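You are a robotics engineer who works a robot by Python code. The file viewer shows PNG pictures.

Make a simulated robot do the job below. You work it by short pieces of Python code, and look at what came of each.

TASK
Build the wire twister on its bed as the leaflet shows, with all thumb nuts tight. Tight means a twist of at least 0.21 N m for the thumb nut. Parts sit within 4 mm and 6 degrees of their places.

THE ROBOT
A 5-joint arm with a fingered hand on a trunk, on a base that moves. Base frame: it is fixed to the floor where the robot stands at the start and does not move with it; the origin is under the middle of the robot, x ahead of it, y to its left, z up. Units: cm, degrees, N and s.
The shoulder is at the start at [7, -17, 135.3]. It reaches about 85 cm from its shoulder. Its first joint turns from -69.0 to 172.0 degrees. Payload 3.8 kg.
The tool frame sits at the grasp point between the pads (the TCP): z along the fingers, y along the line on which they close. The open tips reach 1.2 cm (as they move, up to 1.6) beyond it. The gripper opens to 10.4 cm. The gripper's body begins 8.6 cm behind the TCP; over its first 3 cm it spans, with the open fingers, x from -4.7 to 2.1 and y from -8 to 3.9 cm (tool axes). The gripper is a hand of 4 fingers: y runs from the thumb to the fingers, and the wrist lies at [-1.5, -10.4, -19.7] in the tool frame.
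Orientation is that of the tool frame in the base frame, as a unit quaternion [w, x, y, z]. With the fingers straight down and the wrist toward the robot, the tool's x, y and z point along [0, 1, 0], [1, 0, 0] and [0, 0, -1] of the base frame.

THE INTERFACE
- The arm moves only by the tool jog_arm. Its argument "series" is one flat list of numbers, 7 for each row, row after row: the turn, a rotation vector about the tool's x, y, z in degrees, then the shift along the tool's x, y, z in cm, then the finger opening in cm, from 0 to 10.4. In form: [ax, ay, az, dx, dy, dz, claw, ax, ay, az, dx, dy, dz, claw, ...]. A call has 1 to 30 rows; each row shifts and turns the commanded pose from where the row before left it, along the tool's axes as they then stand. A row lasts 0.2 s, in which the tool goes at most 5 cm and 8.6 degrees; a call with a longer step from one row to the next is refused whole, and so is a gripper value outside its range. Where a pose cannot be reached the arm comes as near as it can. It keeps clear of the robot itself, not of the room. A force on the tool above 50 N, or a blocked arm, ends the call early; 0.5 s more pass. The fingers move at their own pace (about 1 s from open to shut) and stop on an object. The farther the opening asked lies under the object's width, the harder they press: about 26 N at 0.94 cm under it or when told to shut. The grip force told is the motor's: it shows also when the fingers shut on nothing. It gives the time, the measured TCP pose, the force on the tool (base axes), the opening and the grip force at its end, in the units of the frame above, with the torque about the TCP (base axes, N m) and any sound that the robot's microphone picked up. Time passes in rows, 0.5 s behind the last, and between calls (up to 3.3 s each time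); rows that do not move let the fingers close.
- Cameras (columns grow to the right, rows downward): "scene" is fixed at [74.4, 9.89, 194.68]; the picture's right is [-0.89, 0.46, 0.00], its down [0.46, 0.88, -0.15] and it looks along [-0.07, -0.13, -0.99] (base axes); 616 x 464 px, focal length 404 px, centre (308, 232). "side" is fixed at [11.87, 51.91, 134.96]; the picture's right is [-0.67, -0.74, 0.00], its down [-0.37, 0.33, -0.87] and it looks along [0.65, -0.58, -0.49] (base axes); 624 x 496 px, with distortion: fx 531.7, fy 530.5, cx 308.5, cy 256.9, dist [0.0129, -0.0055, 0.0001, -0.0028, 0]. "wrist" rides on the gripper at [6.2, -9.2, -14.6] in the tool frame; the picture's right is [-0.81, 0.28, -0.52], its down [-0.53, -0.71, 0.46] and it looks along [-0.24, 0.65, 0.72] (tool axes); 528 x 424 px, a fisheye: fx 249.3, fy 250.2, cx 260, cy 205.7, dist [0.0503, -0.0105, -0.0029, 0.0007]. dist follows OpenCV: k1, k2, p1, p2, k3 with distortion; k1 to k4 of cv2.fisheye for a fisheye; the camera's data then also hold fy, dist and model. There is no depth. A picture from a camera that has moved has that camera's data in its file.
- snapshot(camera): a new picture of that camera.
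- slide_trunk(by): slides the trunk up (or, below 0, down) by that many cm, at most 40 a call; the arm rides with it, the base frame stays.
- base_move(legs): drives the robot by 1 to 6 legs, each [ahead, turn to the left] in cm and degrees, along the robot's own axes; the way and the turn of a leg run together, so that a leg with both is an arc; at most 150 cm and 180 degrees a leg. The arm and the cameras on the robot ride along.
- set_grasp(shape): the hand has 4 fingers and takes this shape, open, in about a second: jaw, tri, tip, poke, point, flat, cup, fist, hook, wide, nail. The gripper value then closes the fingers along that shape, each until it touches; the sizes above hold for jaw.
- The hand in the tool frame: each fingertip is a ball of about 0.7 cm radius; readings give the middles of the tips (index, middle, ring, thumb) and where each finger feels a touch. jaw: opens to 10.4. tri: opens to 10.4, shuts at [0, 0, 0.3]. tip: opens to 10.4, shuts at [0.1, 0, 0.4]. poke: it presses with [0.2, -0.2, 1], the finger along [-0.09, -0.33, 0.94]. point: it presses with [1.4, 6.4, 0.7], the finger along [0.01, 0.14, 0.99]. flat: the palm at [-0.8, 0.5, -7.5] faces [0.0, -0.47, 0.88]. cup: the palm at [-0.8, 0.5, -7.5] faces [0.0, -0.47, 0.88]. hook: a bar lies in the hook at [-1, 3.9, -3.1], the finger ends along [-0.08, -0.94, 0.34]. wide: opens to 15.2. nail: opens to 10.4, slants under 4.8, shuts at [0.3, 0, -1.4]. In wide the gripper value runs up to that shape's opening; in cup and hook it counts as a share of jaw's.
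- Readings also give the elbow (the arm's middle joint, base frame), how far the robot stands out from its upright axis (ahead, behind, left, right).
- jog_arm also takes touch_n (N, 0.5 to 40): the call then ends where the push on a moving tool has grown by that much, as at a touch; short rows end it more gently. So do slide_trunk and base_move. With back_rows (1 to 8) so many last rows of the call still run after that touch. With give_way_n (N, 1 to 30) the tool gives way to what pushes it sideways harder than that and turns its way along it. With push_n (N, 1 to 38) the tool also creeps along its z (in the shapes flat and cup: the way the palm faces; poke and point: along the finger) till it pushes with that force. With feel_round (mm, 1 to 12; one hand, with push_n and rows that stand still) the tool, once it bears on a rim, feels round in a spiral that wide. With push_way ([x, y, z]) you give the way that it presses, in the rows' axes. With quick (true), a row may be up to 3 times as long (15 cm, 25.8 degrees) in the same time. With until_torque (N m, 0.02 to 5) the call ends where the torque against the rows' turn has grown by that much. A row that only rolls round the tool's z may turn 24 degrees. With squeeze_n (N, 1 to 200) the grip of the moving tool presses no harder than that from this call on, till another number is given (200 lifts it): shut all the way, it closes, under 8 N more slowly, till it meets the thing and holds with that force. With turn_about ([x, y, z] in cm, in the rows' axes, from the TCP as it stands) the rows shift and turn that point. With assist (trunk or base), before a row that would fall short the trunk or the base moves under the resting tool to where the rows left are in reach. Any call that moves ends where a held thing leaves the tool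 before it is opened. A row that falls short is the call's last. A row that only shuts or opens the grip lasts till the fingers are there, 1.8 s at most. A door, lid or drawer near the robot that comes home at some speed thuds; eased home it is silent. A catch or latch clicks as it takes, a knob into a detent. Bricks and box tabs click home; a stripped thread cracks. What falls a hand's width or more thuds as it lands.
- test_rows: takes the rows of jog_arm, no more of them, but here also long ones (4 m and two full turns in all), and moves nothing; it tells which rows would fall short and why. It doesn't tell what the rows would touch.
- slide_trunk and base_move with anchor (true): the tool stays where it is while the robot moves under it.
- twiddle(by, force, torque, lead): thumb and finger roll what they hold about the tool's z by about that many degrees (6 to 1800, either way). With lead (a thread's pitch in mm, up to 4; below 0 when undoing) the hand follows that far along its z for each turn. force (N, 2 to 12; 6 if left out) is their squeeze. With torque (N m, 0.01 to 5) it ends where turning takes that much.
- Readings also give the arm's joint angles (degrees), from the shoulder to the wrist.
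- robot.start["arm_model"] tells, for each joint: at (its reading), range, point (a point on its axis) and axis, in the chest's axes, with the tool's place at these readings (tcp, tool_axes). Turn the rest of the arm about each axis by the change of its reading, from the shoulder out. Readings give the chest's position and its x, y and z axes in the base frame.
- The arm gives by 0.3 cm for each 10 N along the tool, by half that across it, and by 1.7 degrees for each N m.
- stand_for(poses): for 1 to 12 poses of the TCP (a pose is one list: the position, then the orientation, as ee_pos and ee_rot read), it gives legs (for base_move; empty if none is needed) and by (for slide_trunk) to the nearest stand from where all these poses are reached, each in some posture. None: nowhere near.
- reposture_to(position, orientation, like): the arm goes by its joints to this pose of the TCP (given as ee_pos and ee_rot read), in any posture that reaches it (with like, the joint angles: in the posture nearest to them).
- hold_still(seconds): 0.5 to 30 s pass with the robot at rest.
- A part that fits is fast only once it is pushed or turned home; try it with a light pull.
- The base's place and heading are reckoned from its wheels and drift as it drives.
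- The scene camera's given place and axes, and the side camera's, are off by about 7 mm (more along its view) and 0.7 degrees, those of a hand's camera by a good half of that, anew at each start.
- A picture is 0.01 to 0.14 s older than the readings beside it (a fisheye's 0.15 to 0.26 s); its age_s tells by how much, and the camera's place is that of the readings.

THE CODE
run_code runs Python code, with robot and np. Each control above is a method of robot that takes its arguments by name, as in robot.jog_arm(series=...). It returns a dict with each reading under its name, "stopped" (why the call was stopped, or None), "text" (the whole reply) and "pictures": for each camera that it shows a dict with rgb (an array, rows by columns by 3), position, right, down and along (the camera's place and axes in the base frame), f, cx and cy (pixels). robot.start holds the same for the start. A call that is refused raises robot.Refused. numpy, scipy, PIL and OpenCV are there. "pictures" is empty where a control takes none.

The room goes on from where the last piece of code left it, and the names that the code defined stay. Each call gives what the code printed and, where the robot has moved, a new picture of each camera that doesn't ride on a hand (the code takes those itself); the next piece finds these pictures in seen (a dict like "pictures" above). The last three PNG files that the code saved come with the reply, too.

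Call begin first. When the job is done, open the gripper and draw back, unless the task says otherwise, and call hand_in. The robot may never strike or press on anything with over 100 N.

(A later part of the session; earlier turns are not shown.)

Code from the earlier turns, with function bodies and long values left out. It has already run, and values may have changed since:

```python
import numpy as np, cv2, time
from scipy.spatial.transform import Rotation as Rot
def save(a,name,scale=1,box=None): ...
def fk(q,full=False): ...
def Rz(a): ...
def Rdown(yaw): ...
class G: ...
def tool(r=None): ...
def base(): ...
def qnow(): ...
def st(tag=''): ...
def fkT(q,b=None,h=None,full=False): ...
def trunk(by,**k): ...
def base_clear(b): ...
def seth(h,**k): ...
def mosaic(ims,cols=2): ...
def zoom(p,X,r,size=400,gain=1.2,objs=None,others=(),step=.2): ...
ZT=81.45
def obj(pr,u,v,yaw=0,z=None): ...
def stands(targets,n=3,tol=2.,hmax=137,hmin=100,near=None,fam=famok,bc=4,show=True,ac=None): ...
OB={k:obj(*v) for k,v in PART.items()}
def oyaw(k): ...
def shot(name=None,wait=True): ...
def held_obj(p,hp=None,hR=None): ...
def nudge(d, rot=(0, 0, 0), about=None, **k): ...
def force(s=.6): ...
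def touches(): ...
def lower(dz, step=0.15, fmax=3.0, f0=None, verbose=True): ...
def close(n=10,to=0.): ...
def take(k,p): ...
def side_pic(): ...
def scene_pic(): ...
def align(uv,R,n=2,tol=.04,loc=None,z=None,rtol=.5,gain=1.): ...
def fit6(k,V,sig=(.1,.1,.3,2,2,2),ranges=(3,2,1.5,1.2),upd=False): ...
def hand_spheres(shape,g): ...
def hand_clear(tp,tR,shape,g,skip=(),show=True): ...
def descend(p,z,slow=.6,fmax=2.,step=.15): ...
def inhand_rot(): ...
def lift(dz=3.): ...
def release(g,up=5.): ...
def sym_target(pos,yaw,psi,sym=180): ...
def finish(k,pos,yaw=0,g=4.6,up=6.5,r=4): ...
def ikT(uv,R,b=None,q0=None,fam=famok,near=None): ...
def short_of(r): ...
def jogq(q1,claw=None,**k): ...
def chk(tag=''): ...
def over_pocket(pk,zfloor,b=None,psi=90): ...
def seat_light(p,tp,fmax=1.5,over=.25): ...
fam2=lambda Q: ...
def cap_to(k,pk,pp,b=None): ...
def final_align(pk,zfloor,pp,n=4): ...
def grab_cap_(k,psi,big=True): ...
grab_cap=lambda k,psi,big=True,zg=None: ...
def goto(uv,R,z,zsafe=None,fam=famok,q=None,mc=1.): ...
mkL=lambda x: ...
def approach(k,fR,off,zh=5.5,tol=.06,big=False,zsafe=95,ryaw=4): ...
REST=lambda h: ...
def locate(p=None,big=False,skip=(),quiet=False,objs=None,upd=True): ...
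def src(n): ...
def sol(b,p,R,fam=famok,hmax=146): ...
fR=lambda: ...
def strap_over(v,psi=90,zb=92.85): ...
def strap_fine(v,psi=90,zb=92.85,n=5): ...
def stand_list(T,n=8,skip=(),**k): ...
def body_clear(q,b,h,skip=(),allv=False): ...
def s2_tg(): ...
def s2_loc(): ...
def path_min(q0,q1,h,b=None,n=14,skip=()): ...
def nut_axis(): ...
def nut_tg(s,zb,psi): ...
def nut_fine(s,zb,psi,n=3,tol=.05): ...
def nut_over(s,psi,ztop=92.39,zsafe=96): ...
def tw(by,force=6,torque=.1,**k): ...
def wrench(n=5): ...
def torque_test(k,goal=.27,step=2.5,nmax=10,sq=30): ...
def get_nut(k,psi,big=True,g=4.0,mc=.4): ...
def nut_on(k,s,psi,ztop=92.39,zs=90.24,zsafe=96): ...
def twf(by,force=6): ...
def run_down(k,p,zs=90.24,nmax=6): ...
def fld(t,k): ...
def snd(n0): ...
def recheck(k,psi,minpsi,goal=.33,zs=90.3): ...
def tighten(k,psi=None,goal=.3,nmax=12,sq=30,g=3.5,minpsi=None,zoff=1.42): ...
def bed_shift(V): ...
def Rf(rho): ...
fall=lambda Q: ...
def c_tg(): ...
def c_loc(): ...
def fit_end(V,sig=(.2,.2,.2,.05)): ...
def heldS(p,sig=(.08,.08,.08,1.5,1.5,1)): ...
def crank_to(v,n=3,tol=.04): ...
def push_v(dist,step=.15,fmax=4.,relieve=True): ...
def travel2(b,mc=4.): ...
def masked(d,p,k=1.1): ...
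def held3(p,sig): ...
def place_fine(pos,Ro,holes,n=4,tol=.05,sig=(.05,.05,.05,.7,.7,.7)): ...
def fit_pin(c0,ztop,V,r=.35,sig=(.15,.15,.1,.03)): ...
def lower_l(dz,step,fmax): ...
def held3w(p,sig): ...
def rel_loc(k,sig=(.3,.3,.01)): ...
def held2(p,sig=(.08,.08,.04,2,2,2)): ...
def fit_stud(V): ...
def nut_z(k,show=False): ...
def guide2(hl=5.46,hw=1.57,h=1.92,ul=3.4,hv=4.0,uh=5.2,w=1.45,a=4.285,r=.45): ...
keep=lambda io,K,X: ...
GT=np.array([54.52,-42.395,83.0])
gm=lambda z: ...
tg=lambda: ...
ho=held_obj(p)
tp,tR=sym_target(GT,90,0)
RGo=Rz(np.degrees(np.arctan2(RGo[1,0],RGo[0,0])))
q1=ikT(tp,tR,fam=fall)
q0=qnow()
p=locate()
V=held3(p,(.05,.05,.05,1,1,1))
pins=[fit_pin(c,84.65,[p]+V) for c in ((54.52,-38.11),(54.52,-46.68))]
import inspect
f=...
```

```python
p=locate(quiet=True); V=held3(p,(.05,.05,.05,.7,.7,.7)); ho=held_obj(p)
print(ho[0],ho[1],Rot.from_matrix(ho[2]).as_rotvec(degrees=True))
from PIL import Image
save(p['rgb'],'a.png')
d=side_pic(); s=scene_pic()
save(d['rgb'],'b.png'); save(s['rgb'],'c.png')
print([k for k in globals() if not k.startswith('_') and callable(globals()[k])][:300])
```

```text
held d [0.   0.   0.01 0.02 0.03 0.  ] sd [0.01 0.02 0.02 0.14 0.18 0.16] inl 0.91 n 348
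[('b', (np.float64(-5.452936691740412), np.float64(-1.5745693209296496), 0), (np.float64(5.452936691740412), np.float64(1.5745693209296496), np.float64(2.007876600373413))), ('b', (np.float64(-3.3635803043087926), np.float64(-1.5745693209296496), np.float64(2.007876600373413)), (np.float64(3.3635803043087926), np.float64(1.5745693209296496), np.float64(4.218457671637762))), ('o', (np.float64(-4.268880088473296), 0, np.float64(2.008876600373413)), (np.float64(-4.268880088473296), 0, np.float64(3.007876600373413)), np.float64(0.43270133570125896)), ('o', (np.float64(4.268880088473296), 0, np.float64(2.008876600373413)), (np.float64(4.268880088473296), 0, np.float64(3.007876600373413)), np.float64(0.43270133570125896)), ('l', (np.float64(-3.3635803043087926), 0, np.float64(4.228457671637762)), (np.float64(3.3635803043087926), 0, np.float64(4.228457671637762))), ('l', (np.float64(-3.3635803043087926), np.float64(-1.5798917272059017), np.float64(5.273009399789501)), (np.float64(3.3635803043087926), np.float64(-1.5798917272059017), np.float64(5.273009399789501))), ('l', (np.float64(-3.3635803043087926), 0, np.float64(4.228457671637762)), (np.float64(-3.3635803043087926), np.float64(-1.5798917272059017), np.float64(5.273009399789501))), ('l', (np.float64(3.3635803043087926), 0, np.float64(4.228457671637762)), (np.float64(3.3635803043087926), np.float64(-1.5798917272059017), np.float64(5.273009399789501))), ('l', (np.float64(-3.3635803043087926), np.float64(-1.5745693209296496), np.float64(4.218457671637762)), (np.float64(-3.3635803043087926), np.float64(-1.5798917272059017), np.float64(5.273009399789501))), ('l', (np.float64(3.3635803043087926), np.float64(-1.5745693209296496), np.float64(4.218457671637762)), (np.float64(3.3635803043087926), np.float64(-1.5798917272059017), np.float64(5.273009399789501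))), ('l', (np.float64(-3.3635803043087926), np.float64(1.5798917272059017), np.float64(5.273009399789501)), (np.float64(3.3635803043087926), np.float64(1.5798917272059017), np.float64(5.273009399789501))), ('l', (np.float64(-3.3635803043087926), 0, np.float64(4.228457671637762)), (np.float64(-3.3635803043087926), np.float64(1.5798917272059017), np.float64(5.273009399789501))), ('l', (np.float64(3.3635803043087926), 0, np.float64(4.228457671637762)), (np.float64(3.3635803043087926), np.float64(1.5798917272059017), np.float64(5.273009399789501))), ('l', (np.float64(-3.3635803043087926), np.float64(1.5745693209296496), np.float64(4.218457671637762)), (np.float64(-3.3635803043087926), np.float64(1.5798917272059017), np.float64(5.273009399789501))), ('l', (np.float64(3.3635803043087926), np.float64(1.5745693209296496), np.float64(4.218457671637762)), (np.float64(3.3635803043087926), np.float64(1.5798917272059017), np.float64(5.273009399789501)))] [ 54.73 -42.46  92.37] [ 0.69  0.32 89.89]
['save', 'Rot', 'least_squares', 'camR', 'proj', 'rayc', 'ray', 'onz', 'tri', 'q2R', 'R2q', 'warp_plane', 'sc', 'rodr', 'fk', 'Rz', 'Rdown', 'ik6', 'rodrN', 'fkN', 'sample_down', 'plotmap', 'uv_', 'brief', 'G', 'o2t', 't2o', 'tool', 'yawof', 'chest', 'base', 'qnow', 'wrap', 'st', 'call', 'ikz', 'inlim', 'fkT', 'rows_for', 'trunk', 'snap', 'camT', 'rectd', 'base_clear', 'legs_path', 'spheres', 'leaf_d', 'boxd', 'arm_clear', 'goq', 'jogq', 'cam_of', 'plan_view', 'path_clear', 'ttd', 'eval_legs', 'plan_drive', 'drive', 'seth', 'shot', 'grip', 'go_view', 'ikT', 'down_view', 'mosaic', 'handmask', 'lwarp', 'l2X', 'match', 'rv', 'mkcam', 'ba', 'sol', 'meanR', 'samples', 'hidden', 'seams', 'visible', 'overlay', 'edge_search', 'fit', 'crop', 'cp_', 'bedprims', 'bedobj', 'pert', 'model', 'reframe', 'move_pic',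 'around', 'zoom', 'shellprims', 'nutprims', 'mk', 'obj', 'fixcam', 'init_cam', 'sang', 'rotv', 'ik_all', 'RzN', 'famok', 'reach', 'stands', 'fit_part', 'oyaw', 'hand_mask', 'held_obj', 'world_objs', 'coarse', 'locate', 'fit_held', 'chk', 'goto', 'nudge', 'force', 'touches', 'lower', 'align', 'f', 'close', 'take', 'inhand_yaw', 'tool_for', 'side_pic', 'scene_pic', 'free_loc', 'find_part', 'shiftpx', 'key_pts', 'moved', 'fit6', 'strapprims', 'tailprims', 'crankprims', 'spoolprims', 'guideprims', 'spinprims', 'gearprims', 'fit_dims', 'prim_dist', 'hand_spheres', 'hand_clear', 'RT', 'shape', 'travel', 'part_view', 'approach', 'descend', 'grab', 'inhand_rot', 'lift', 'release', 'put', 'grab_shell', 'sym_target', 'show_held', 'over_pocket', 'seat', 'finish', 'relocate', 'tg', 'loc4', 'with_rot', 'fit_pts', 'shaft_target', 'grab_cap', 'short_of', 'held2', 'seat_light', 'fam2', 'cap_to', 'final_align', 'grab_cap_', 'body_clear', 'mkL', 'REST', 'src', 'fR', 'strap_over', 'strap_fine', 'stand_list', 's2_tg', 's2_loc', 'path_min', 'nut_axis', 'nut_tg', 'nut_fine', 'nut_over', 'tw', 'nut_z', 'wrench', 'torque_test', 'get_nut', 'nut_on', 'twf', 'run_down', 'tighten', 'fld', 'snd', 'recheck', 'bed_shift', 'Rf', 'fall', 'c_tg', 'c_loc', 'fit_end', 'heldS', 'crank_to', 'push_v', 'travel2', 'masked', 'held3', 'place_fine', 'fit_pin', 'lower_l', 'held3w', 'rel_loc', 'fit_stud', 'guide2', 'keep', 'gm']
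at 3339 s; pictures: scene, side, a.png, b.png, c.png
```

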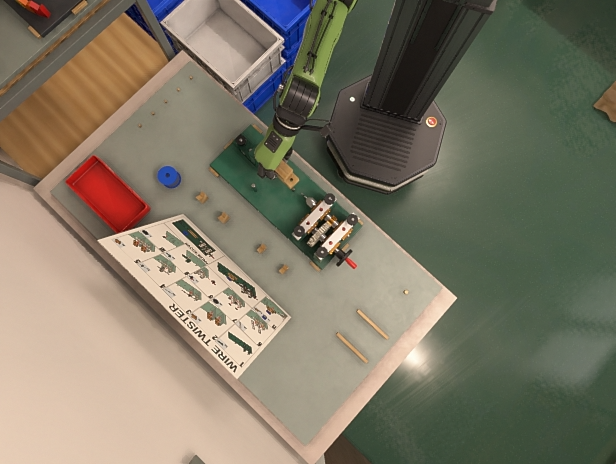

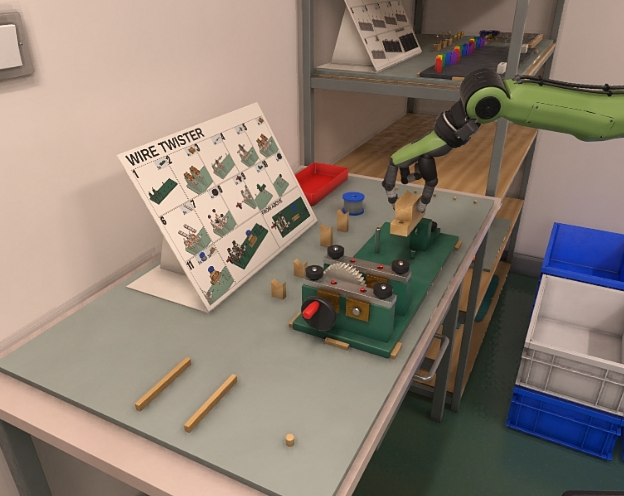

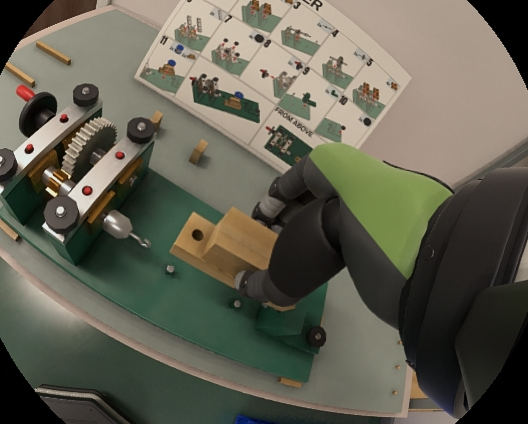

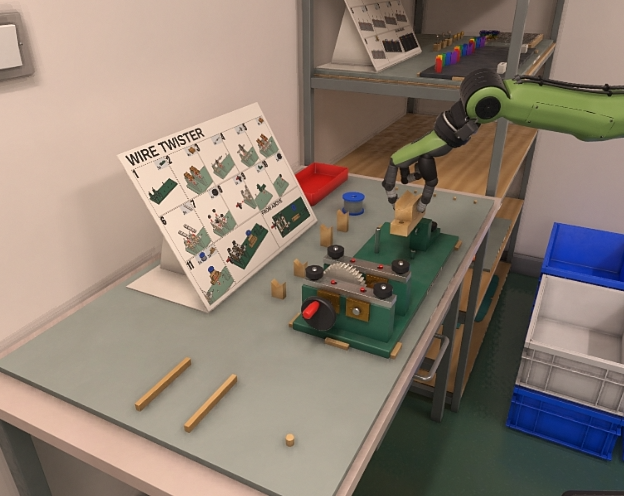

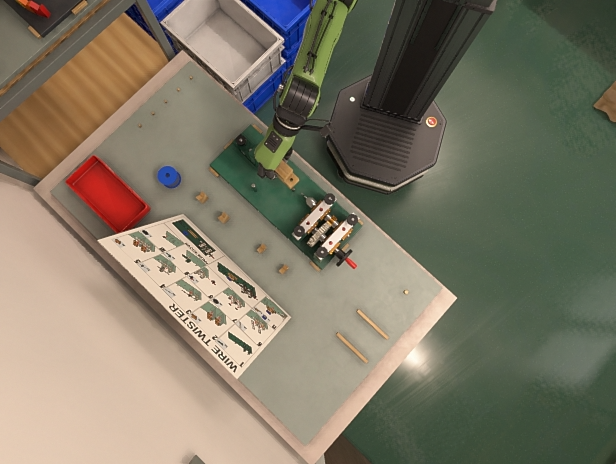

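```python
print(G.f0)
trunk(-3.)
p,V=place_fine(GT+[0,0,6.4],RGo,[(-4.27,0,0),(4.27,0,0)],n=3,tol=.08)
st(); ho=held_obj(p); print(ho[1])
save(mosaic([zoom(c,GT+[0,0,4],8,560,objs=[ho],gain=1.5) for c in [p]+V]),'a.png')
```

```text
[-0.2  -0.1  -0.47]
  held d [-0.04 -0.01  0.    0.21  0.11 -1.1 ] sd [0.01 0.02 0.02 0.15 0.18 0.16] inl 0.89 n 343
  holes off [[0.25, -0.11, -0.02], [0.11, -0.11, 0.05]] rot [0.4 0.9 1. ]
  align (-0.22 0.12) (-0.03 0.13) (0.07 0.02) (-0.06 -0.02) (-0.07 -0.00) rot [0.04 0.2  0.07] z 93.04 inl 0.84
  held d [ 0.07  0.03  0.02 -0.37  0.32  1.48] sd [0.01 0.02 0.02 0.14 0.18 0.16] inl 0.92 n 352
  holes off [[-0.01, 0.07, -0.04], [0.22, 0.06, 0.0]] rot [ 0.3 -0.6 -1.6]
  align (-0.07 -0.04) (0.10 0.07) (-0.01 -0.07) (0.03 0.04) (0.02 0.05) rot [ 0.01 -0.01  0.12] z 93.03 inl 0.84
  held d [-0.02 -0.01  0.    0.16  0.17 -0.86] sd [0.01 0.02 0.02 0.15 0.18 0.17] inl 0.88 n 340
  holes off [[0.04, -0.08, -0.01], [-0.07, -0.08, 0.01]] rot [0.2 0.1 0.7]
 p [ 54.75 -42.44  93.02] yaw 0.2 tilt [-0.6  0.2] base [ -5.2 -39.1  26.3] h 140.2 q [  8  17  98 -72  29] F [-0.2  0.6 -1.3] M [-0.01 -0.01  0.  ] gap 2.54 grip 13.9 {'mean force': [-0.2, 0.05, -0.88], 'touch': [[0.89, 1.35, 0.41], [-0.9, 1.46, 0.37], None, [0.02, -1.71, 0.3]]}
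[ 54.5  -42.48  89.4 ]
at 3357 s; pictures: scene, side, a.png
```

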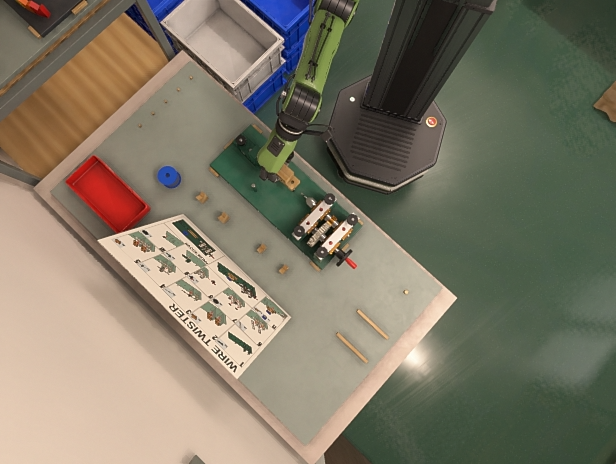

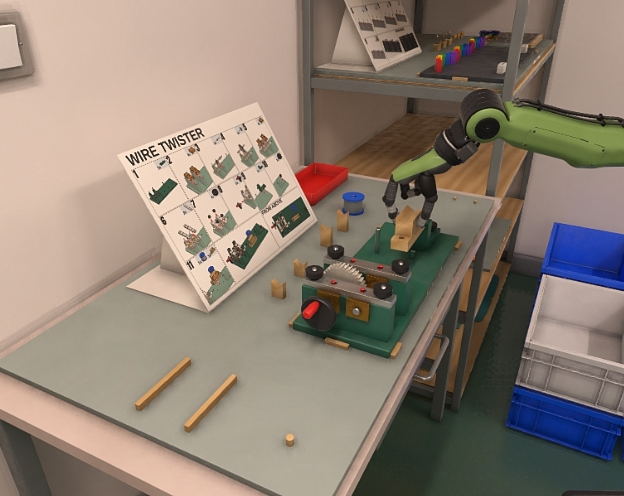

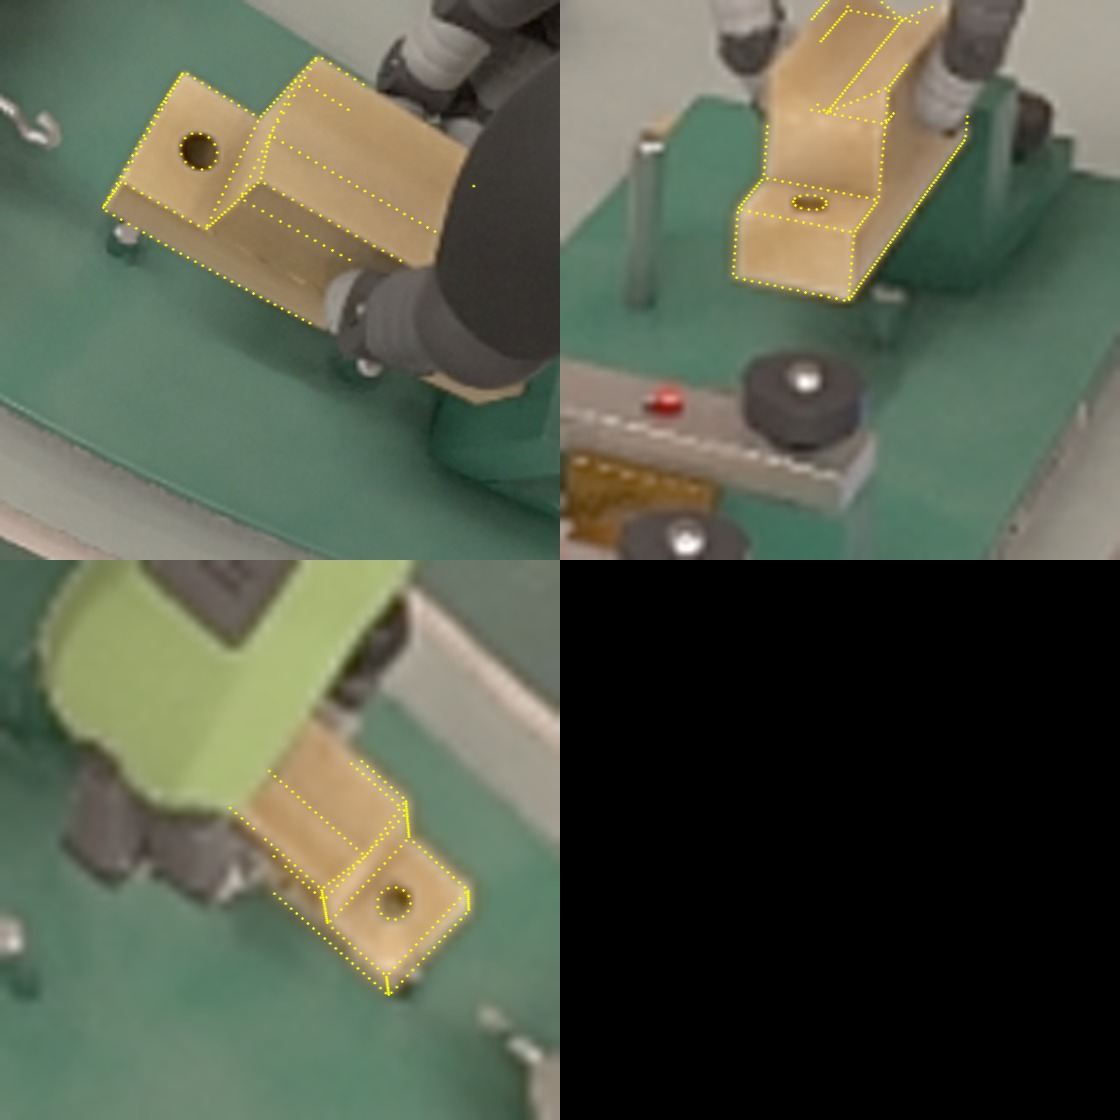

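```python
G.f0=force(1.5); print(G.f0)
lower_l(4.1,.7,1.2)
p=locate(quiet=True); V=held3(p,(.05,.05,.05,.7,.7,.7)); ho=held_obj(p); pos=GT+[0,0,2.3]
e=np.array([ho[1]+ho[2]@h_-(pos+RGo@h_) for h_ in np.array([(-4.27,0,0),(4.27,0,0)])]); print(e.round(2), Rot.from_matrix(ho[2]@RGo.T).as_rotvec(degrees=True))
st()
save(mosaic([zoom(c,GT+[0,0,3],8,560,objs=[ho],gain=1.5) for c in [p]+V]),'a.png')
```

```text
[ 0.25  0.25 -1.03]
  lower 0.70:0.2 1.40:0.3 2.10:0.4 2.80:-0.0 3.50:0.2 4.10:0.3 [-0.2 -0.1  0.3]
  held d [ 0.05 -0.01 -0.02 -0.34  0.06  0.14] sd [0.01 0.02 0.03 0.15 0.2  0.17] inl 0.86 n 313
[[-0.01  0.02 -0.02]
 [-0.1   0.02  0.02]] [ 0.28 -0.29  0.59]
 p [ 54.73 -42.41  88.78] yaw 0.3 tilt [-0.6  0.2] base [ -5.3 -39.   26.3] h 136.1 q [  8  16  97 -72  29] F [-0.5  0.3  0.2] M [-0.02  0.02  0.  ] gap 2.53 grip 14.0 {'mean force': [-0.09, -0.06, -0.96], 'touch': [[0.92, 1.44, 0.38], [-0.85, 1.35, 0.43], None, [-0.1, -1.83, 0.27]]}
at 3370 s; pictures: scene, side, a.png
```

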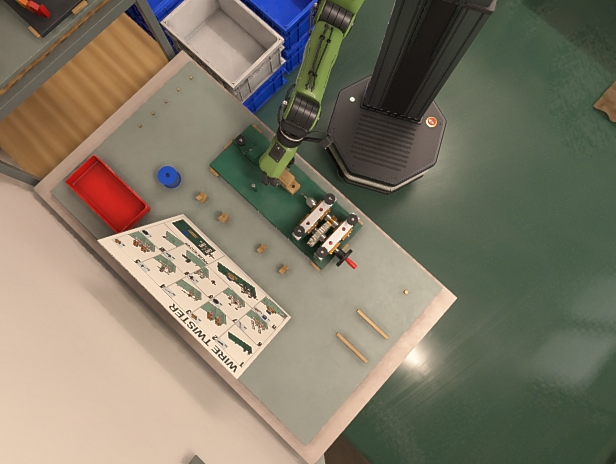

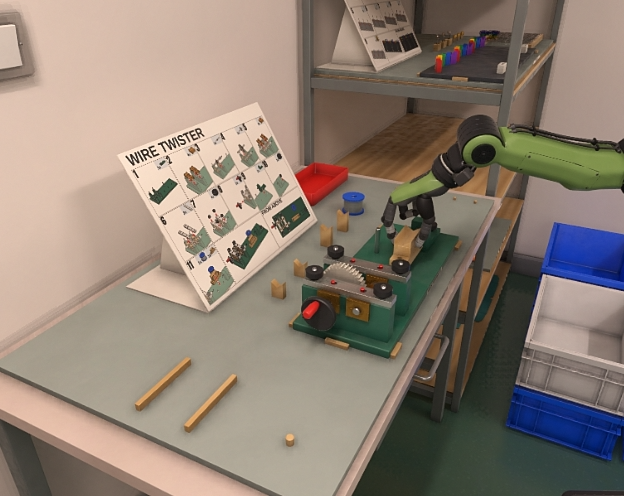

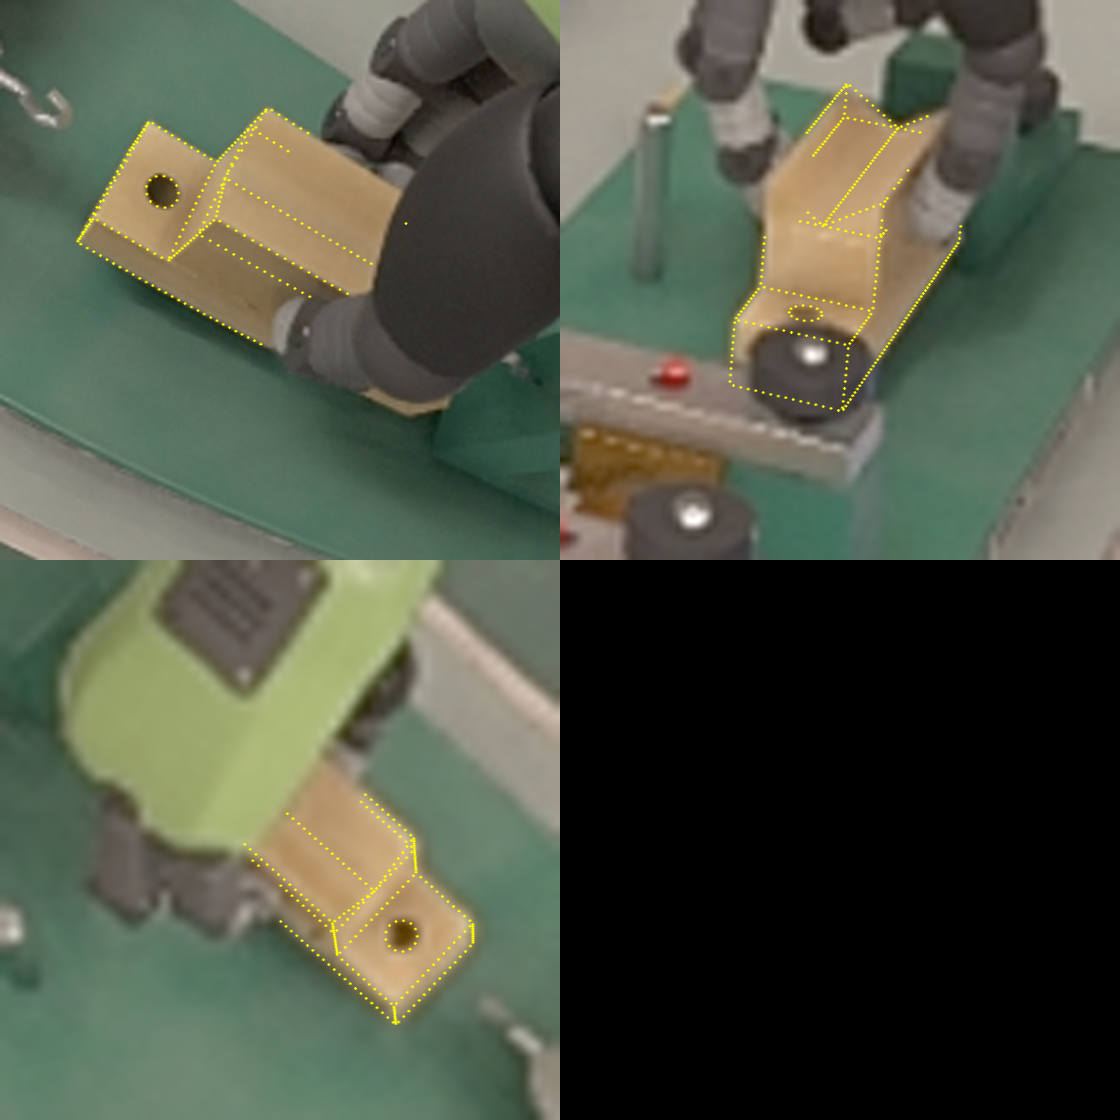

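```python
n0=len(G.log) if hasattr(G,'log') else None
G.f0=force(1.5)
done,f=lower_l(2.6,.2,1.8)
p=locate(quiet=True); V=held3(p,(.05,.05,.05,.7,.7,.7)); ho=held_obj(p); pos=GT
e=np.array([ho[1]+ho[2]@h_-(pos+RGo@h_) for h_ in np.array([(-4.27,0,0),(4.27,0,0)])]); print(e.round(2), Rot.from_matrix(ho[2]@RGo.T).as_rotvec(degrees=True))
st()
save(mosaic([zoom(c,GT+[0,0,3],8,560,objs=[ho],gain=1.5) for c in [p]+V]),'a.png')
```

```text
lower 0.20:0.0 0.40:-0.0 0.60:-0.0 0.80:-0.3 1.00:-0.1 1.20:-0.3 1.40:0.1 1.60:0.3 1.80:0.2 2.00:0.2 2.20:0.2 2.40:3.6 [-0.7  0.4  3.6]
  held d [-0.06 -0.11  0.01  1.87 -0.46  0.38] sd [0.01 0.01 0.03 0.15 0.2  0.15] inl 0.87 n 306
[[-0.05 -0.07  0.12]
 [-0.08 -0.07  0.09]] [-0.19  1.19  0.2 ]
 p [ 54.76 -42.4   86.81] yaw 0.3 tilt [-0.5  0.2] base [ -5.3 -39.   26.2] h 134.0 q [  8  17  97 -72  29] F [-1.   0.4  3.3] M [ 0.01 -0.06 -0.02] gap 1.96 grip 14.4 {'mean force': [-1.28, 0.24, 2.85], 'touch': [[0.82, 1.46, 0.39], [-0.74, 1.44, 0.84], None, [0.01, -1.82, 0.27]]}
at 3392 s; pictures: scene, side, a.png
```

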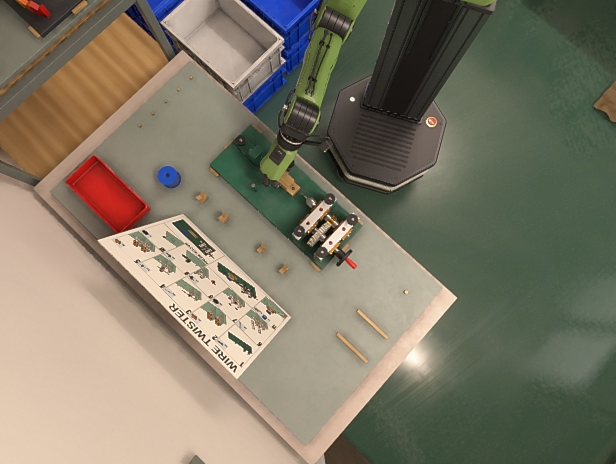

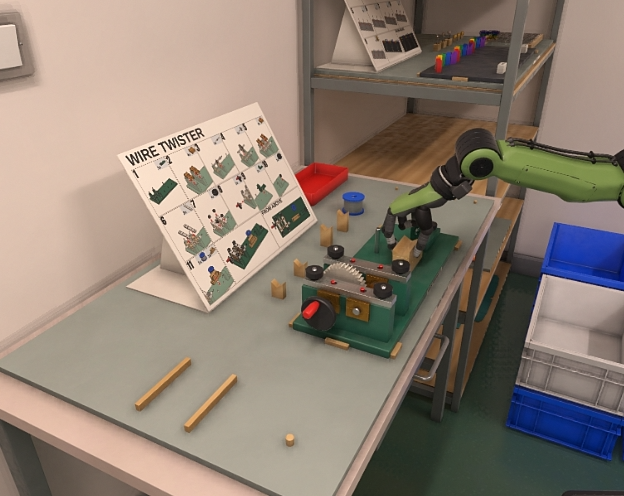

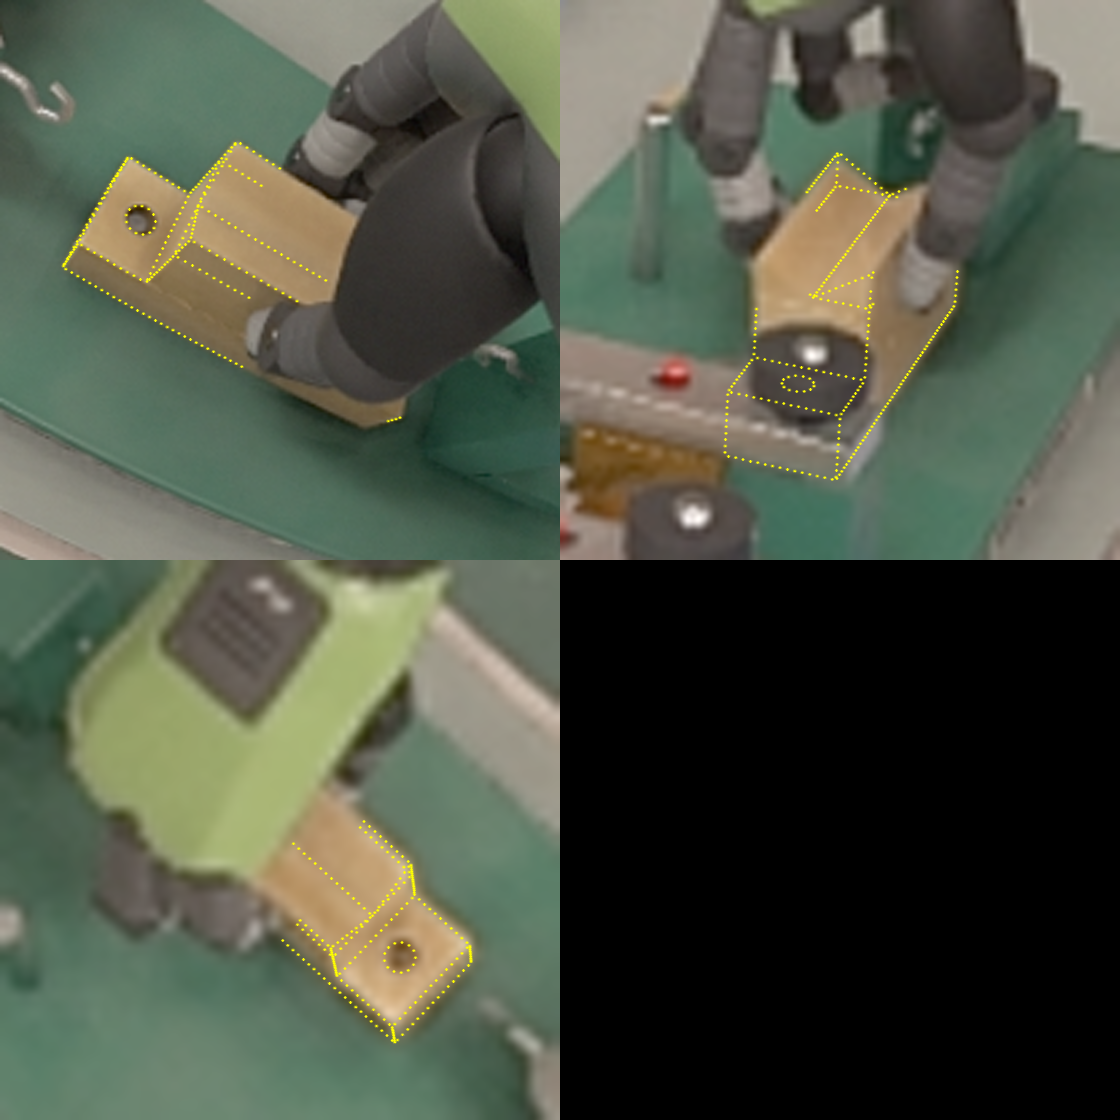

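```python
trunk(.08); print(force(1.)-G.f0)
release(4.3,8.)
OB['GU']=obj(OB['GU'][0],54.46,-42.44,90,83.08)
p=locate(skip=['GU'],quiet=True); d=side_pic(); s=scene_pic(); fit6('GU',[p,masked(d,p),masked(s,p)]); o=OB['GU']
print(o[1],Rot.from_matrix(o[2]@RGo.T).as_rotvec(degrees=True)); st()
save(mosaic([zoom(c,o[1]+[0,0,2],9,560,objs=[o],gain=1.5) for c in (p,d,s)]+[zoom(p,o[1]+[0,0,2],9,560,objs=[],gain=1.5)]),'a.png')
```

```text
[0.36 0.59 3.04]
  fit6 GU [-0.   -0.01 -0.   -0.37 -0.63  0.62] sd [0.01 0.02 0.03 0.29 0.17 0.15] inl 0.85 n 358
[ 54.46 -42.44  83.08] [0. 0. 0.]
 p [ 54.7  -42.35  94.67] yaw 0.3 tilt [-0.5  0.2] base [ -5.3 -39.2  26.3] h 141.7 q [  8  17  98 -72  29] F [-0.3 -0.  -0.3] M [0.01 0.01 0.04] gap 4.26 grip 0.0 {'mean force': [-0.37, -0.35, 0.01]}
at 3399 s; pictures: scene, side, a.png
```

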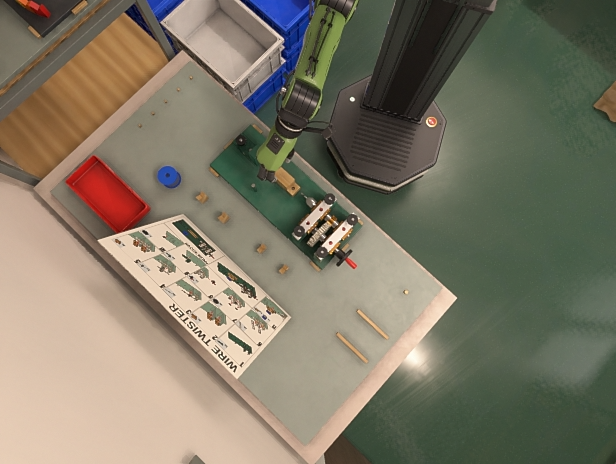

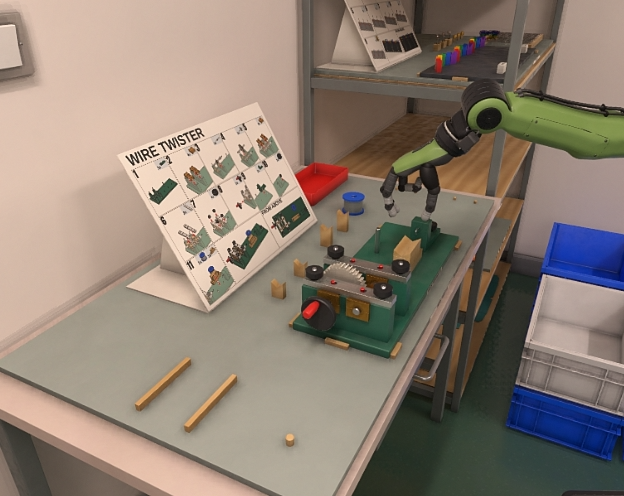

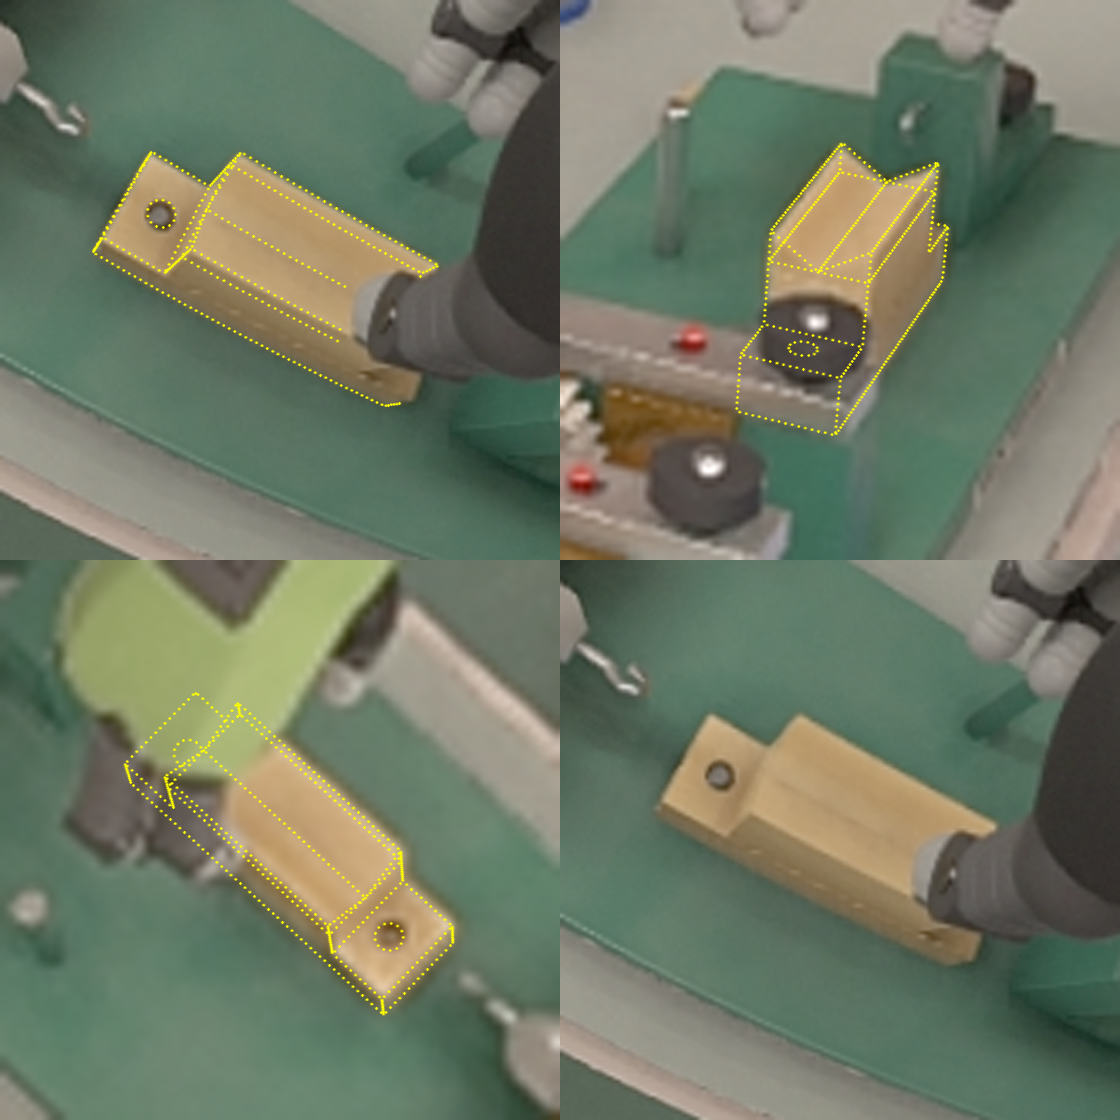

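```python
PT=np.array([61.72,-45.87,83.08])
for psi in (-120,-90,-60,-45,-30,0,30,45,60,75,90,120):
    print(psi,end=' place: '); hand_clear(PT+[0,0,2.4],Rdown(psi),'tri',6.4,skip=('SP',))
for psi in (-60,-30,0,30,60,90):
    print(psi,end=' pick: '); hand_clear(OB['SP'][1]+[0,0,2.4],Rdown(psi),'tri',6.4,skip=('SP',))
print(OB['bed'][0][-6:],OB['bed'][1])
S=hand_spheres('tri',4.0); print(S.round(1)[:40])
```

```text
-120 place:   clear [('T', 0.96), ('bed', 1.46), ('GU', 2.33)]
-90 place:   clear [('bed', 1.46), ('T', 2.27), ('GU', 3.04)]
-60 place:   clear [('bed', 1.46), ('GU', 2.38), ('T', 3.35)]
-45 place:   clear [('GU', 1.42), ('bed', 1.46), ('T', 3.64)]
-30 place:   clear [('GU', 0.7), ('bed', 1.46), ('T', 3.93)]
0 place:   clear [('GU', 0.07), ('bed', 1.47), ('T', 3.64)]
30 place:   clear [('GU', 1.33), ('T', 1.4), ('bed', 1.46)]
45 place:   clear [('T', 1.14), ('bed', 1.46), ('GU', 2.12)]
60 place:   clear [('bed', 1.46), ('T', 1.82), ('GU', 3.15)]
75 place:   clear [('bed', 1.46), ('T', 2.97), ('GU', 4.2)]
90 place:   clear [('bed', 1.46), ('GU', 4.04), ('T', 4.25)]
120 place:   clear [('bed', 1.46), ('GU', 1.6), ('T', 6.64)]
-60 pick:   clear [('r4', 5.09), ('tray', 5.26), ('bed', 7.33)]
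-30 pick:   clear [('tray', 3.66), ('bed', 6.24), ('r4', 6.9)]
0 pick:   clear [('tray', 3.37), ('leaf', 6.99), ('bed', 7.03)]
30 pick:   clear [('tray', 3.63), ('leaf', 5.03), ('leafstand', 6.36)]
60 pick:   clear [('leaf', 4.82), ('r4', 5.04), ('tray', 5.23)]
90 pick:   clear [('r4', 3.97), ('leaf', 5.51), ('tray', 6.15)]
[('c', (np.float64(5.752326091043332), np.float64(-7.956498325624017), np.float64(89.222789282157)), (np.float64(5.752326091043332), np.float64(-7.956498325624017), np.float64(92.39288724165795)), np.float64(0.34100768636212025)), ('c', (np.float64(-2.4808711519444335), np.float64(-18.106449742426484), np.float64(82.88362438137725)), (np.float64(-2.4808711519444335), np.float64(-18.106449742426484), np.float64(84.5829566757953)), np.float64(0.3731373003464329)), ('c', (np.float64(-2.4808711519444335), np.float64(-26.679320775261203), np.float64(82.88362438137725)), (np.float64(-2.4808711519444335), np.float64(-26.679320775261203), np.float64(84.5829566757953)), np.float64(0.3731373003464329)), ('c', (np.float64(-2.4808711519444335), np.float64(-34.66617272007294), np.float64(82.88362438137725)), (np.float64(-2.4808711519444335), np.float64(-34.66617272007294), np.float64(84.5829566757953)), np.float64(0.3731373003464329)), ('c', (np.float64(-2.4808711519444335), np.float64(-38.349349472106574), np.float64(82.88362438137725)), (np.float64(-2.4808711519444335), np.float64(-38.349349472106574), np.float64(85.99327020725949)), np.float64(0.34100768636212025)), ('c', (np.float64(4.720188395739959), np.float64(-25.872346015846663), np.float64(82.88362438137725)), (np.float64(4.720188395739959), np.float64(-25.872346015846663), np.float64(88.43623615820043)), np.float64(0.4031373003464329))] [ 57. -20.   0.]
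[[ 0.8  2.7  0.4  0.7]
 [ 0.8  2.9  0.   0.8]
 [ 0.8  3.1 -0.4  0.8]
 [ 0.8  3.4 -0.7  0.8]
 [ 0.8  3.6 -1.1  0.8]
 [ 0.8  3.6 -1.1  0.8]
 [ 0.8  3.8 -1.7  0.8]
 [ 0.8  3.9 -2.3  0.8]
 [ 0.8  4.1 -2.9  0.9]
 [ 0.8  4.3 -3.5  0.9]
 [ 0.8  4.3 -3.5  0.9]
 [ 0.8  4.  -4.8  1. ]
 [ 0.8  3.8 -6.   1. ]
 [ 0.8  3.5 -7.2  1. ]
 [ 0.8  3.2 -8.5  1.1]
 [-0.9  2.7  0.4  0.7]
 [-0.9  2.9  0.   0.8]
 [-0.9  3.1 -0.4  0.8]
 [-0.9  3.4 -0.7  0.8]
 [-0.9  3.6 -1.1  0.8]
 [-0.9  3.6 -1.1  0.8]
 [-0.9  3.8 -1.7  0.8]
 [-0.9  3.9 -2.3  0.8]
 [-0.9  4.1 -2.9  0.9]
 [-0.9  4.3 -3.5  0.9]
 [-0.9  4.3 -3.5  0.9]
 [-0.9  4.  -4.8  1. ]
 [-0.9  3.8 -6.   1. ]
 [-0.9  3.5 -7.2  1. ]
 [-0.9  3.2 -8.5  1.1]
 [ 0.  -2.8  0.3  0.8]
 [ 0.  -3.  -0.2  0.8]
 [ 0.  -3.1 -0.7  0.8]
 [ 0.  -3.3 -1.1  0.9]
 [ 0.  -3.5 -1.6  0.9]
 [ 0.  -3.5 -1.6  0.9]
 [ 0.  -3.7 -2.5  1. ]
 [ 0.  -3.8 -3.4  1. ]
 [ 0.  -4.  -4.3  1.1]
 [ 0.  -4.1 -5.2  1.2]]
at 3399 s; pictures: none, as the robot has not moved
```

```python
SPp=OB['SP'][1]+[0,0,2.4]; PP=PT+[0,0,2.4]
def coup(b,p,R,q):
    z0=fk(q)[0][2]; out=[]
    for d,rr in (((.2,0),0),((0,.2),0),((0,0),.5)):
        q1=ikT(p[:2]+d,Rz(rr)@R,b,q,fall)
        out.append(None if q1 is None else round(float((fk(q1)[0][2]-z0)/(.2 if rr==0 else .5)),1))
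    return out
for psi in (90,75,60,-60,-75,-90):
    print('place psi',psi)
    try:
        for b in stands([(PP,Rdown(psi))],3,show=False,fam=fall,hmax=134):
            s=sol(b,PP,Rdown(psi),fam=fall,hmax=148)
            pk=[(ps,)+tuple([t[0].round().astype(int).tolist(),int(t[1]),int(t[2])]) for ps in (-90,-60,-30,0,30,60,90) for t in [sol(b,SPp,Rdown(ps),fam=fall,hmax=140)] if t[0] is not None and t[2]>5]
            print(' ',b,'bc %.1f'%base_clear(b),s[0].round(),int(s[1]),int(s[2]),body_clear(s[0],b,s[1]+.8,skip=('SP',)),coup(b,PP,Rdown(psi),s[0]),pk)
    except Exception as e: print(e)
```

```text
place psi 90
  [ -1. -36.  30.] bc 24.9 [-43. 126.  83.  47.  79.] 109 21 (1.7100910499777304, 'bed') [2.2, 1.3, 0.4] [(-60, [39, 44, 54, -85, 64], 117, 10), (30, [-53, 118, 48, 42, 118], 105, 12)]
  [  8. -45.  30.] bc 15.9 [-37. 131. 110.  24.  86.] 109 15 (1.7083279708090904, 'bed') [1.4, 2.3, 0.3] [(-60, [20, 39, 85, -101, 78], 122, 5), (30, [-53, 112, 85, 5, 112], 119, 12), (60, [-49, 113, 73, 37, 90], 113, 16), (90, [-47, 122, 54, 74, 74], 102, 19)]
  [ -4. -24.  30.] bc 27.9 [-50. 118.  60.  66.  69.] 109 15 (1.7109347412555473, 'bed') [2.7, 0.2, 0.4] []
place psi 75
  [ -4. -36.  30.] bc 27.9 [-42. 126.  83.  39.  92.] 108 21 (1.7097030303558893, 'bed') [2.2, 1.1, 0.4] []
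  [  5. -45.  30.] bc 18.9 [-38. 131. 109.  15.  98.] 109 15 (1.7080425108827446, 'bed') [1.2, 1.9, 0.3] [(-30, [19, 31, 51, -50, 55], 139, 12), (30, [-53, 116, 79, 11, 116], 116, 12), (60, [-47, 118, 65, 45, 95], 108, 18)]
  [  8. -33.  30.] bc 15.9 [-53. 108. 102.  15.  72.] 124 13 (1.7106735542156624, 'bed') [0.7, 0.6, 0.1] [(-90, [26, 42, 53, -91, 97], 128, 12), (-60, [18, 38, 44, -59, 79], 138, 9), (30, [-53, 102, 67, 23, 102], 119, 12), (60, [-51, 107, 50, 58, 83], 111, 14)]
place psi 60
  [ -4. -39.  30.] bc 25.6 [-43. 128.  92.  21. 106.] 110 18 (1.7087734247593553, 'bed') [1.5, 1.1, 0.3] []
  [ -4. -27.  30.] bc 27.9 [-49. 113.  79.  30.  89.] 117 16 (1.7102776390887857, 'bed') [1.4, 0.4, 0.2] []
  [  8. -39.  30.] bc 15.9 [-48. 115. 115.  -5.  92.] 120 17 (1.7082951916924622, 'bed') [0.5, 0.9, 0.0] [(-60, [15, 38, 65, -77, 81], 133, 22), (30, [-53, 106, 77, 13, 106], 120, 12), (60, [-51, 109, 63, 46, 86], 113, 15), (90, [-48, 120, 39, 88, 72], 97, 14)]
place psi -60
  [-10. -30.  40.] bc 33.3 [ 19.  39.  65. -86.  86.] 131 20 (1.7064394588385736, 'bed') [1.2, 1.6, -0.4] []
  [ -4. -21.  30.] bc 27.9 [ 12.  38.  75. -84.  83.] 133 23 (1.7056201230165493, 'bed') [0.8, 1.5, -0.4] []
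  [  5. -15.  20.] bc 18.1 [  2.  36.  92. -87.  81.] 133 22 (1.7046313924860843, 'bed') [0.6, 1.6, -0.4] []
place psi -75
  [ -7. -15.  30.] bc 28.7 [ 22.  41.  57. -84.  87.] 131 15 (1.7069833493328364, 'bed') [1.8, 1.1, -0.5] []
  [ 2. -9. 20.] bc 18.9 [ 12.  38.  73. -86.  87.] 133 21 (1.7059169786944934, 'bed') [1.2, 1.2, -0.3] []
  [ 2.  3. 10.] bc 16.4 [ 26.  39.  62. -80.  70.] 128 18 (1.7063926266883473, 'bed') [2.3, 0.9, -0.8] []
place psi -90
  [11.  0. 10.] bc 8.0 [ 10.  38.  77. -91.  92.] 133 17 (1.7059236681315235, 'bed') [1.4, 1.1, -0.3] []
  [ 2. -6. 20.] bc 17.8 [ 18.  39.  65. -91.  95.] 132 15 (1.7068714655864443, 'bed') [1.8, 1.0, -0.3] []
  [14. 12.  0.] bc 4.5 [ 21.  39.  65. -82.  77.] 130 20 (1.7064407072974273, 'bed') [2.1, 0.5, -0.6] []
at 3399 s; pictures: none, as the robot has not moved
```

```python
for b in ([8,-36,30],[8,-36,27],[9,-36,26],[8,-38,28]):
    print(b)
    for P_,ps in ((PP,70),(PP,80),(SPp,40),(SPp,50),(SPp,60)):
        s=sol(b,P_,Rdown(ps),fam=fall,hmax=148)
        print('  ',ps,None if s[0] is None else (s[0].round(),int(s[1]),int(s[2]),body_clear(s[0],b,s[1]+.8,skip=('SP','bed'),allv=True),coup(b,P_,Rdown(ps),s[0])))
```

```text
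[8, -36, 30]
   70 (array([-51., 111., 107.,   7.,  79.]), 122, 15, [('T', 3.1), ('table', 3.7), ('GU', 4.0), ('r3', 7.3)], [0.7, 0.8, 0.1])
   80 (array([-51., 114., 104.,  16.,  73.]), 121, 15, [('table', 3.7), ('T', 3.7), ('GU', 4.5), ('r3', 7.7)], [0.8, 0.8, 0.1])
   40 (array([-52., 104.,  67.,  29.,  96.]), 118, 14, [('table', 2.1), ('tray', 5.0), ('leaf', 6.7), ('r4', 7.0)], [1.3, -0.1, 0.2])
   50 (array([-51., 106.,  63.,  40.,  90.]), 116, 14, [('table', 2.1), ('tray', 5.4), ('r4', 6.4), ('leaf', 6.8)], [1.6, -0.2, 0.3])
   60 (array([-51., 108.,  57.,  51.,  84.]), 113, 14, [('table', 2.1), ('tray', 5.6), ('r4', 5.8), ('leaf', 6.7)], [2.0, -0.3, 0.4])
[8, -36, 27]
   70 (array([-48., 117., 109.,   8.,  83.]), 119, 18, [('T', 3.1), ('table', 3.7), ('GU', 4.0), ('r3', 7.3)], [0.8, 0.9, 0.1])
   80 (array([-48., 119., 106.,  18.,  77.]), 118, 18, [('table', 3.7), ('T', 3.7), ('GU', 4.5), ('r3', 7.7)], [0.9, 1.0, 0.1])
   40 (array([-51., 109.,  69.,  29.,  99.]), 116, 14, [('table', 2.1), ('tray', 5.0), ('leaf', 6.7), ('r4', 7.0)], [1.4, -0.1, 0.2])
   50 (array([-50., 110.,  64.,  40.,  92.]), 113, 15, [('table', 2.1), ('tray', 5.4), ('r4', 6.4), ('leaf', 6.8)], [1.8, -0.2, 0.3])
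   60 (array([-49., 113.,  58.,  52.,  87.]), 110, 16, [('table', 2.1), ('tray', 5.6), ('r4', 5.8), ('leaf', 6.7)], [2.3, -0.3, 0.4])
[9, -36, 26]
   70 (array([-48., 118., 111.,   7.,  83.]), 119, 18, [('T', 3.1), ('table', 3.7), ('GU', 4.0), ('r3', 7.3)], [0.8, 1.0, 0.1])
   80 (array([-48., 120., 108.,  16.,  77.]), 118, 18, [('table', 3.7), ('T', 3.7), ('GU', 4.5), ('r3', 7.7)], [0.9, 1.0, 0.1])
   40 (array([-51., 109.,  72.,  27.,  98.]), 116, 15, [('table', 2.1), ('tray', 5.0), ('leaf', 6.7), ('r4', 7.0)], [1.4, -0.0, 0.2])
   50 (array([-50., 110.,  67.,  38.,  92.]), 114, 15, [('table', 2.1), ('tray', 5.4), ('r4', 6.4), ('leaf', 6.8)], [1.7, -0.1, 0.3])
   60 (array([-49., 113.,  61.,  50.,  86.]), 111, 16, [('table', 2.1), ('tray', 5.6), ('r4', 5.8), ('leaf', 6.7)], [2.1, -0.2, 0.4])
[8, -38, 28]
   70 (array([-47., 118., 111.,   6.,  86.]), 118, 18, [('T', 3.1), ('table', 3.7), ('GU', 4.0), ('r3', 7.3)], [0.7, 1.0, 0.1])
   80 (array([-47., 120., 108.,  16.,  79.]), 118, 19, [('table', 3.7), ('T', 3.7), ('GU', 4.5), ('r3', 7.7)], [0.9, 1.1, 0.1])
   40 (array([-51., 109.,  72.,  26.,  99.]), 116, 14, [('table', 2.1), ('tray', 5.0), ('leaf', 6.7), ('r4', 7.0)], [1.3, 0.0, 0.2])
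   50 (array([-50., 110.,  67.,  37.,  93.]), 114, 15, [('table', 2.1), ('tray', 5.4), ('r4', 6.4), ('leaf', 6.8)], [1.6, -0.1, 0.3])
   60 (array([-50., 112.,  62.,  48.,  87.]), 111, 16, [('table', 2.1), ('tray', 5.6), ('r4', 5.8), ('leaf', 6.7)], [2.0, -0.1, 0.4])
at 3399 s; pictures: none, as the robot has not moved
```

```python
B1=np.array([8,-36,29.]); qP=sol(B1,PP,Rdown(75),fam=fall,hmax=148)[0]; qK=sol(B1,SPp,Rdown(45),fam=fall,hmax=148)[0]; print(qP,qK)
q0=qnow(); h=G.r['chest position'][2]; b=base()
for t in np.linspace(0,1,11):
    q=q0+(qP-q0)*t; p_,R_,P_=fkT(q,b,146,True); print(q.round(),p_.round(1),'elbow',P_[2].round(),P_[3].round(),body_clear(q,b,146))
```

```text
[-49.9  114.23 106.29  12.04  77.49] [-51.26 106.38  65.65  34.3   93.72]
[  8.  17.  98. -72.  29.] [ 54.7 -42.5  98.9] elbow [ 19. -57. 114.] [ 44. -44. 119.] (10.247507633556753, 'bed')
[  2.  26.  98. -64.  34.] [ 56.7 -50.1  99.3] elbow [ 19. -63. 116.] [ 44. -50. 118.] (8.658445278404558, 'T')
[ -4.  36.  99. -56.  38.] [ 58.2 -56.2 101.1] elbow [ 18. -69. 118.] [ 43. -55. 118.] (10.625955005708795, 'T')
[-10.  46. 100. -47.  43.] [ 59.4 -60.5 103.7] elbow [ 18. -74. 122.] [ 43. -60. 119.] (14.66449735719389, 'T')
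[-15.  56. 101. -39.  48.] [ 60.3 -62.8 106.6] elbow [ 19. -77. 127.] [ 43. -63. 121.] (18.410013741975956, 'T')
[-21.  65. 102. -30.  53.] [ 60.6 -63.2 109.1] elbow [ 20. -80. 132.] [ 43. -66. 123.] (16.452854362926153, 'rack')
[-27.  75. 103. -22.  58.] [ 60.1 -62.  110.9] elbow [ 22. -81. 137.] [ 43. -67. 125.] (14.76196638353088, 'rack')
[-33.  85. 104. -13.  63.] [ 58.8 -59.7 111.9] elbow [ 24. -81. 142.] [ 44. -67. 127.] (13.91473661613027, 'rack')
[-38.  95. 105.  -5.  68.] [ 56.3 -56.9 111.9] elbow [ 27. -80. 146.] [ 45. -66. 129.] (13.058665144160642, 'rack')
[-44. 104. 105.   4.  73.] [ 52.6 -54.  111.2] elbow [ 30. -77. 150.] [ 46. -65. 130.] (12.361116205347127, 'rack')
[-50. 114. 106.  12.  77.] [ 47.9 -51.6 110.2] elbow [ 33. -73. 153.] [ 46. -62. 130.] (13.396910963430951, 'rack')
at 3399 s; pictures: none, as the robot has not moved
```

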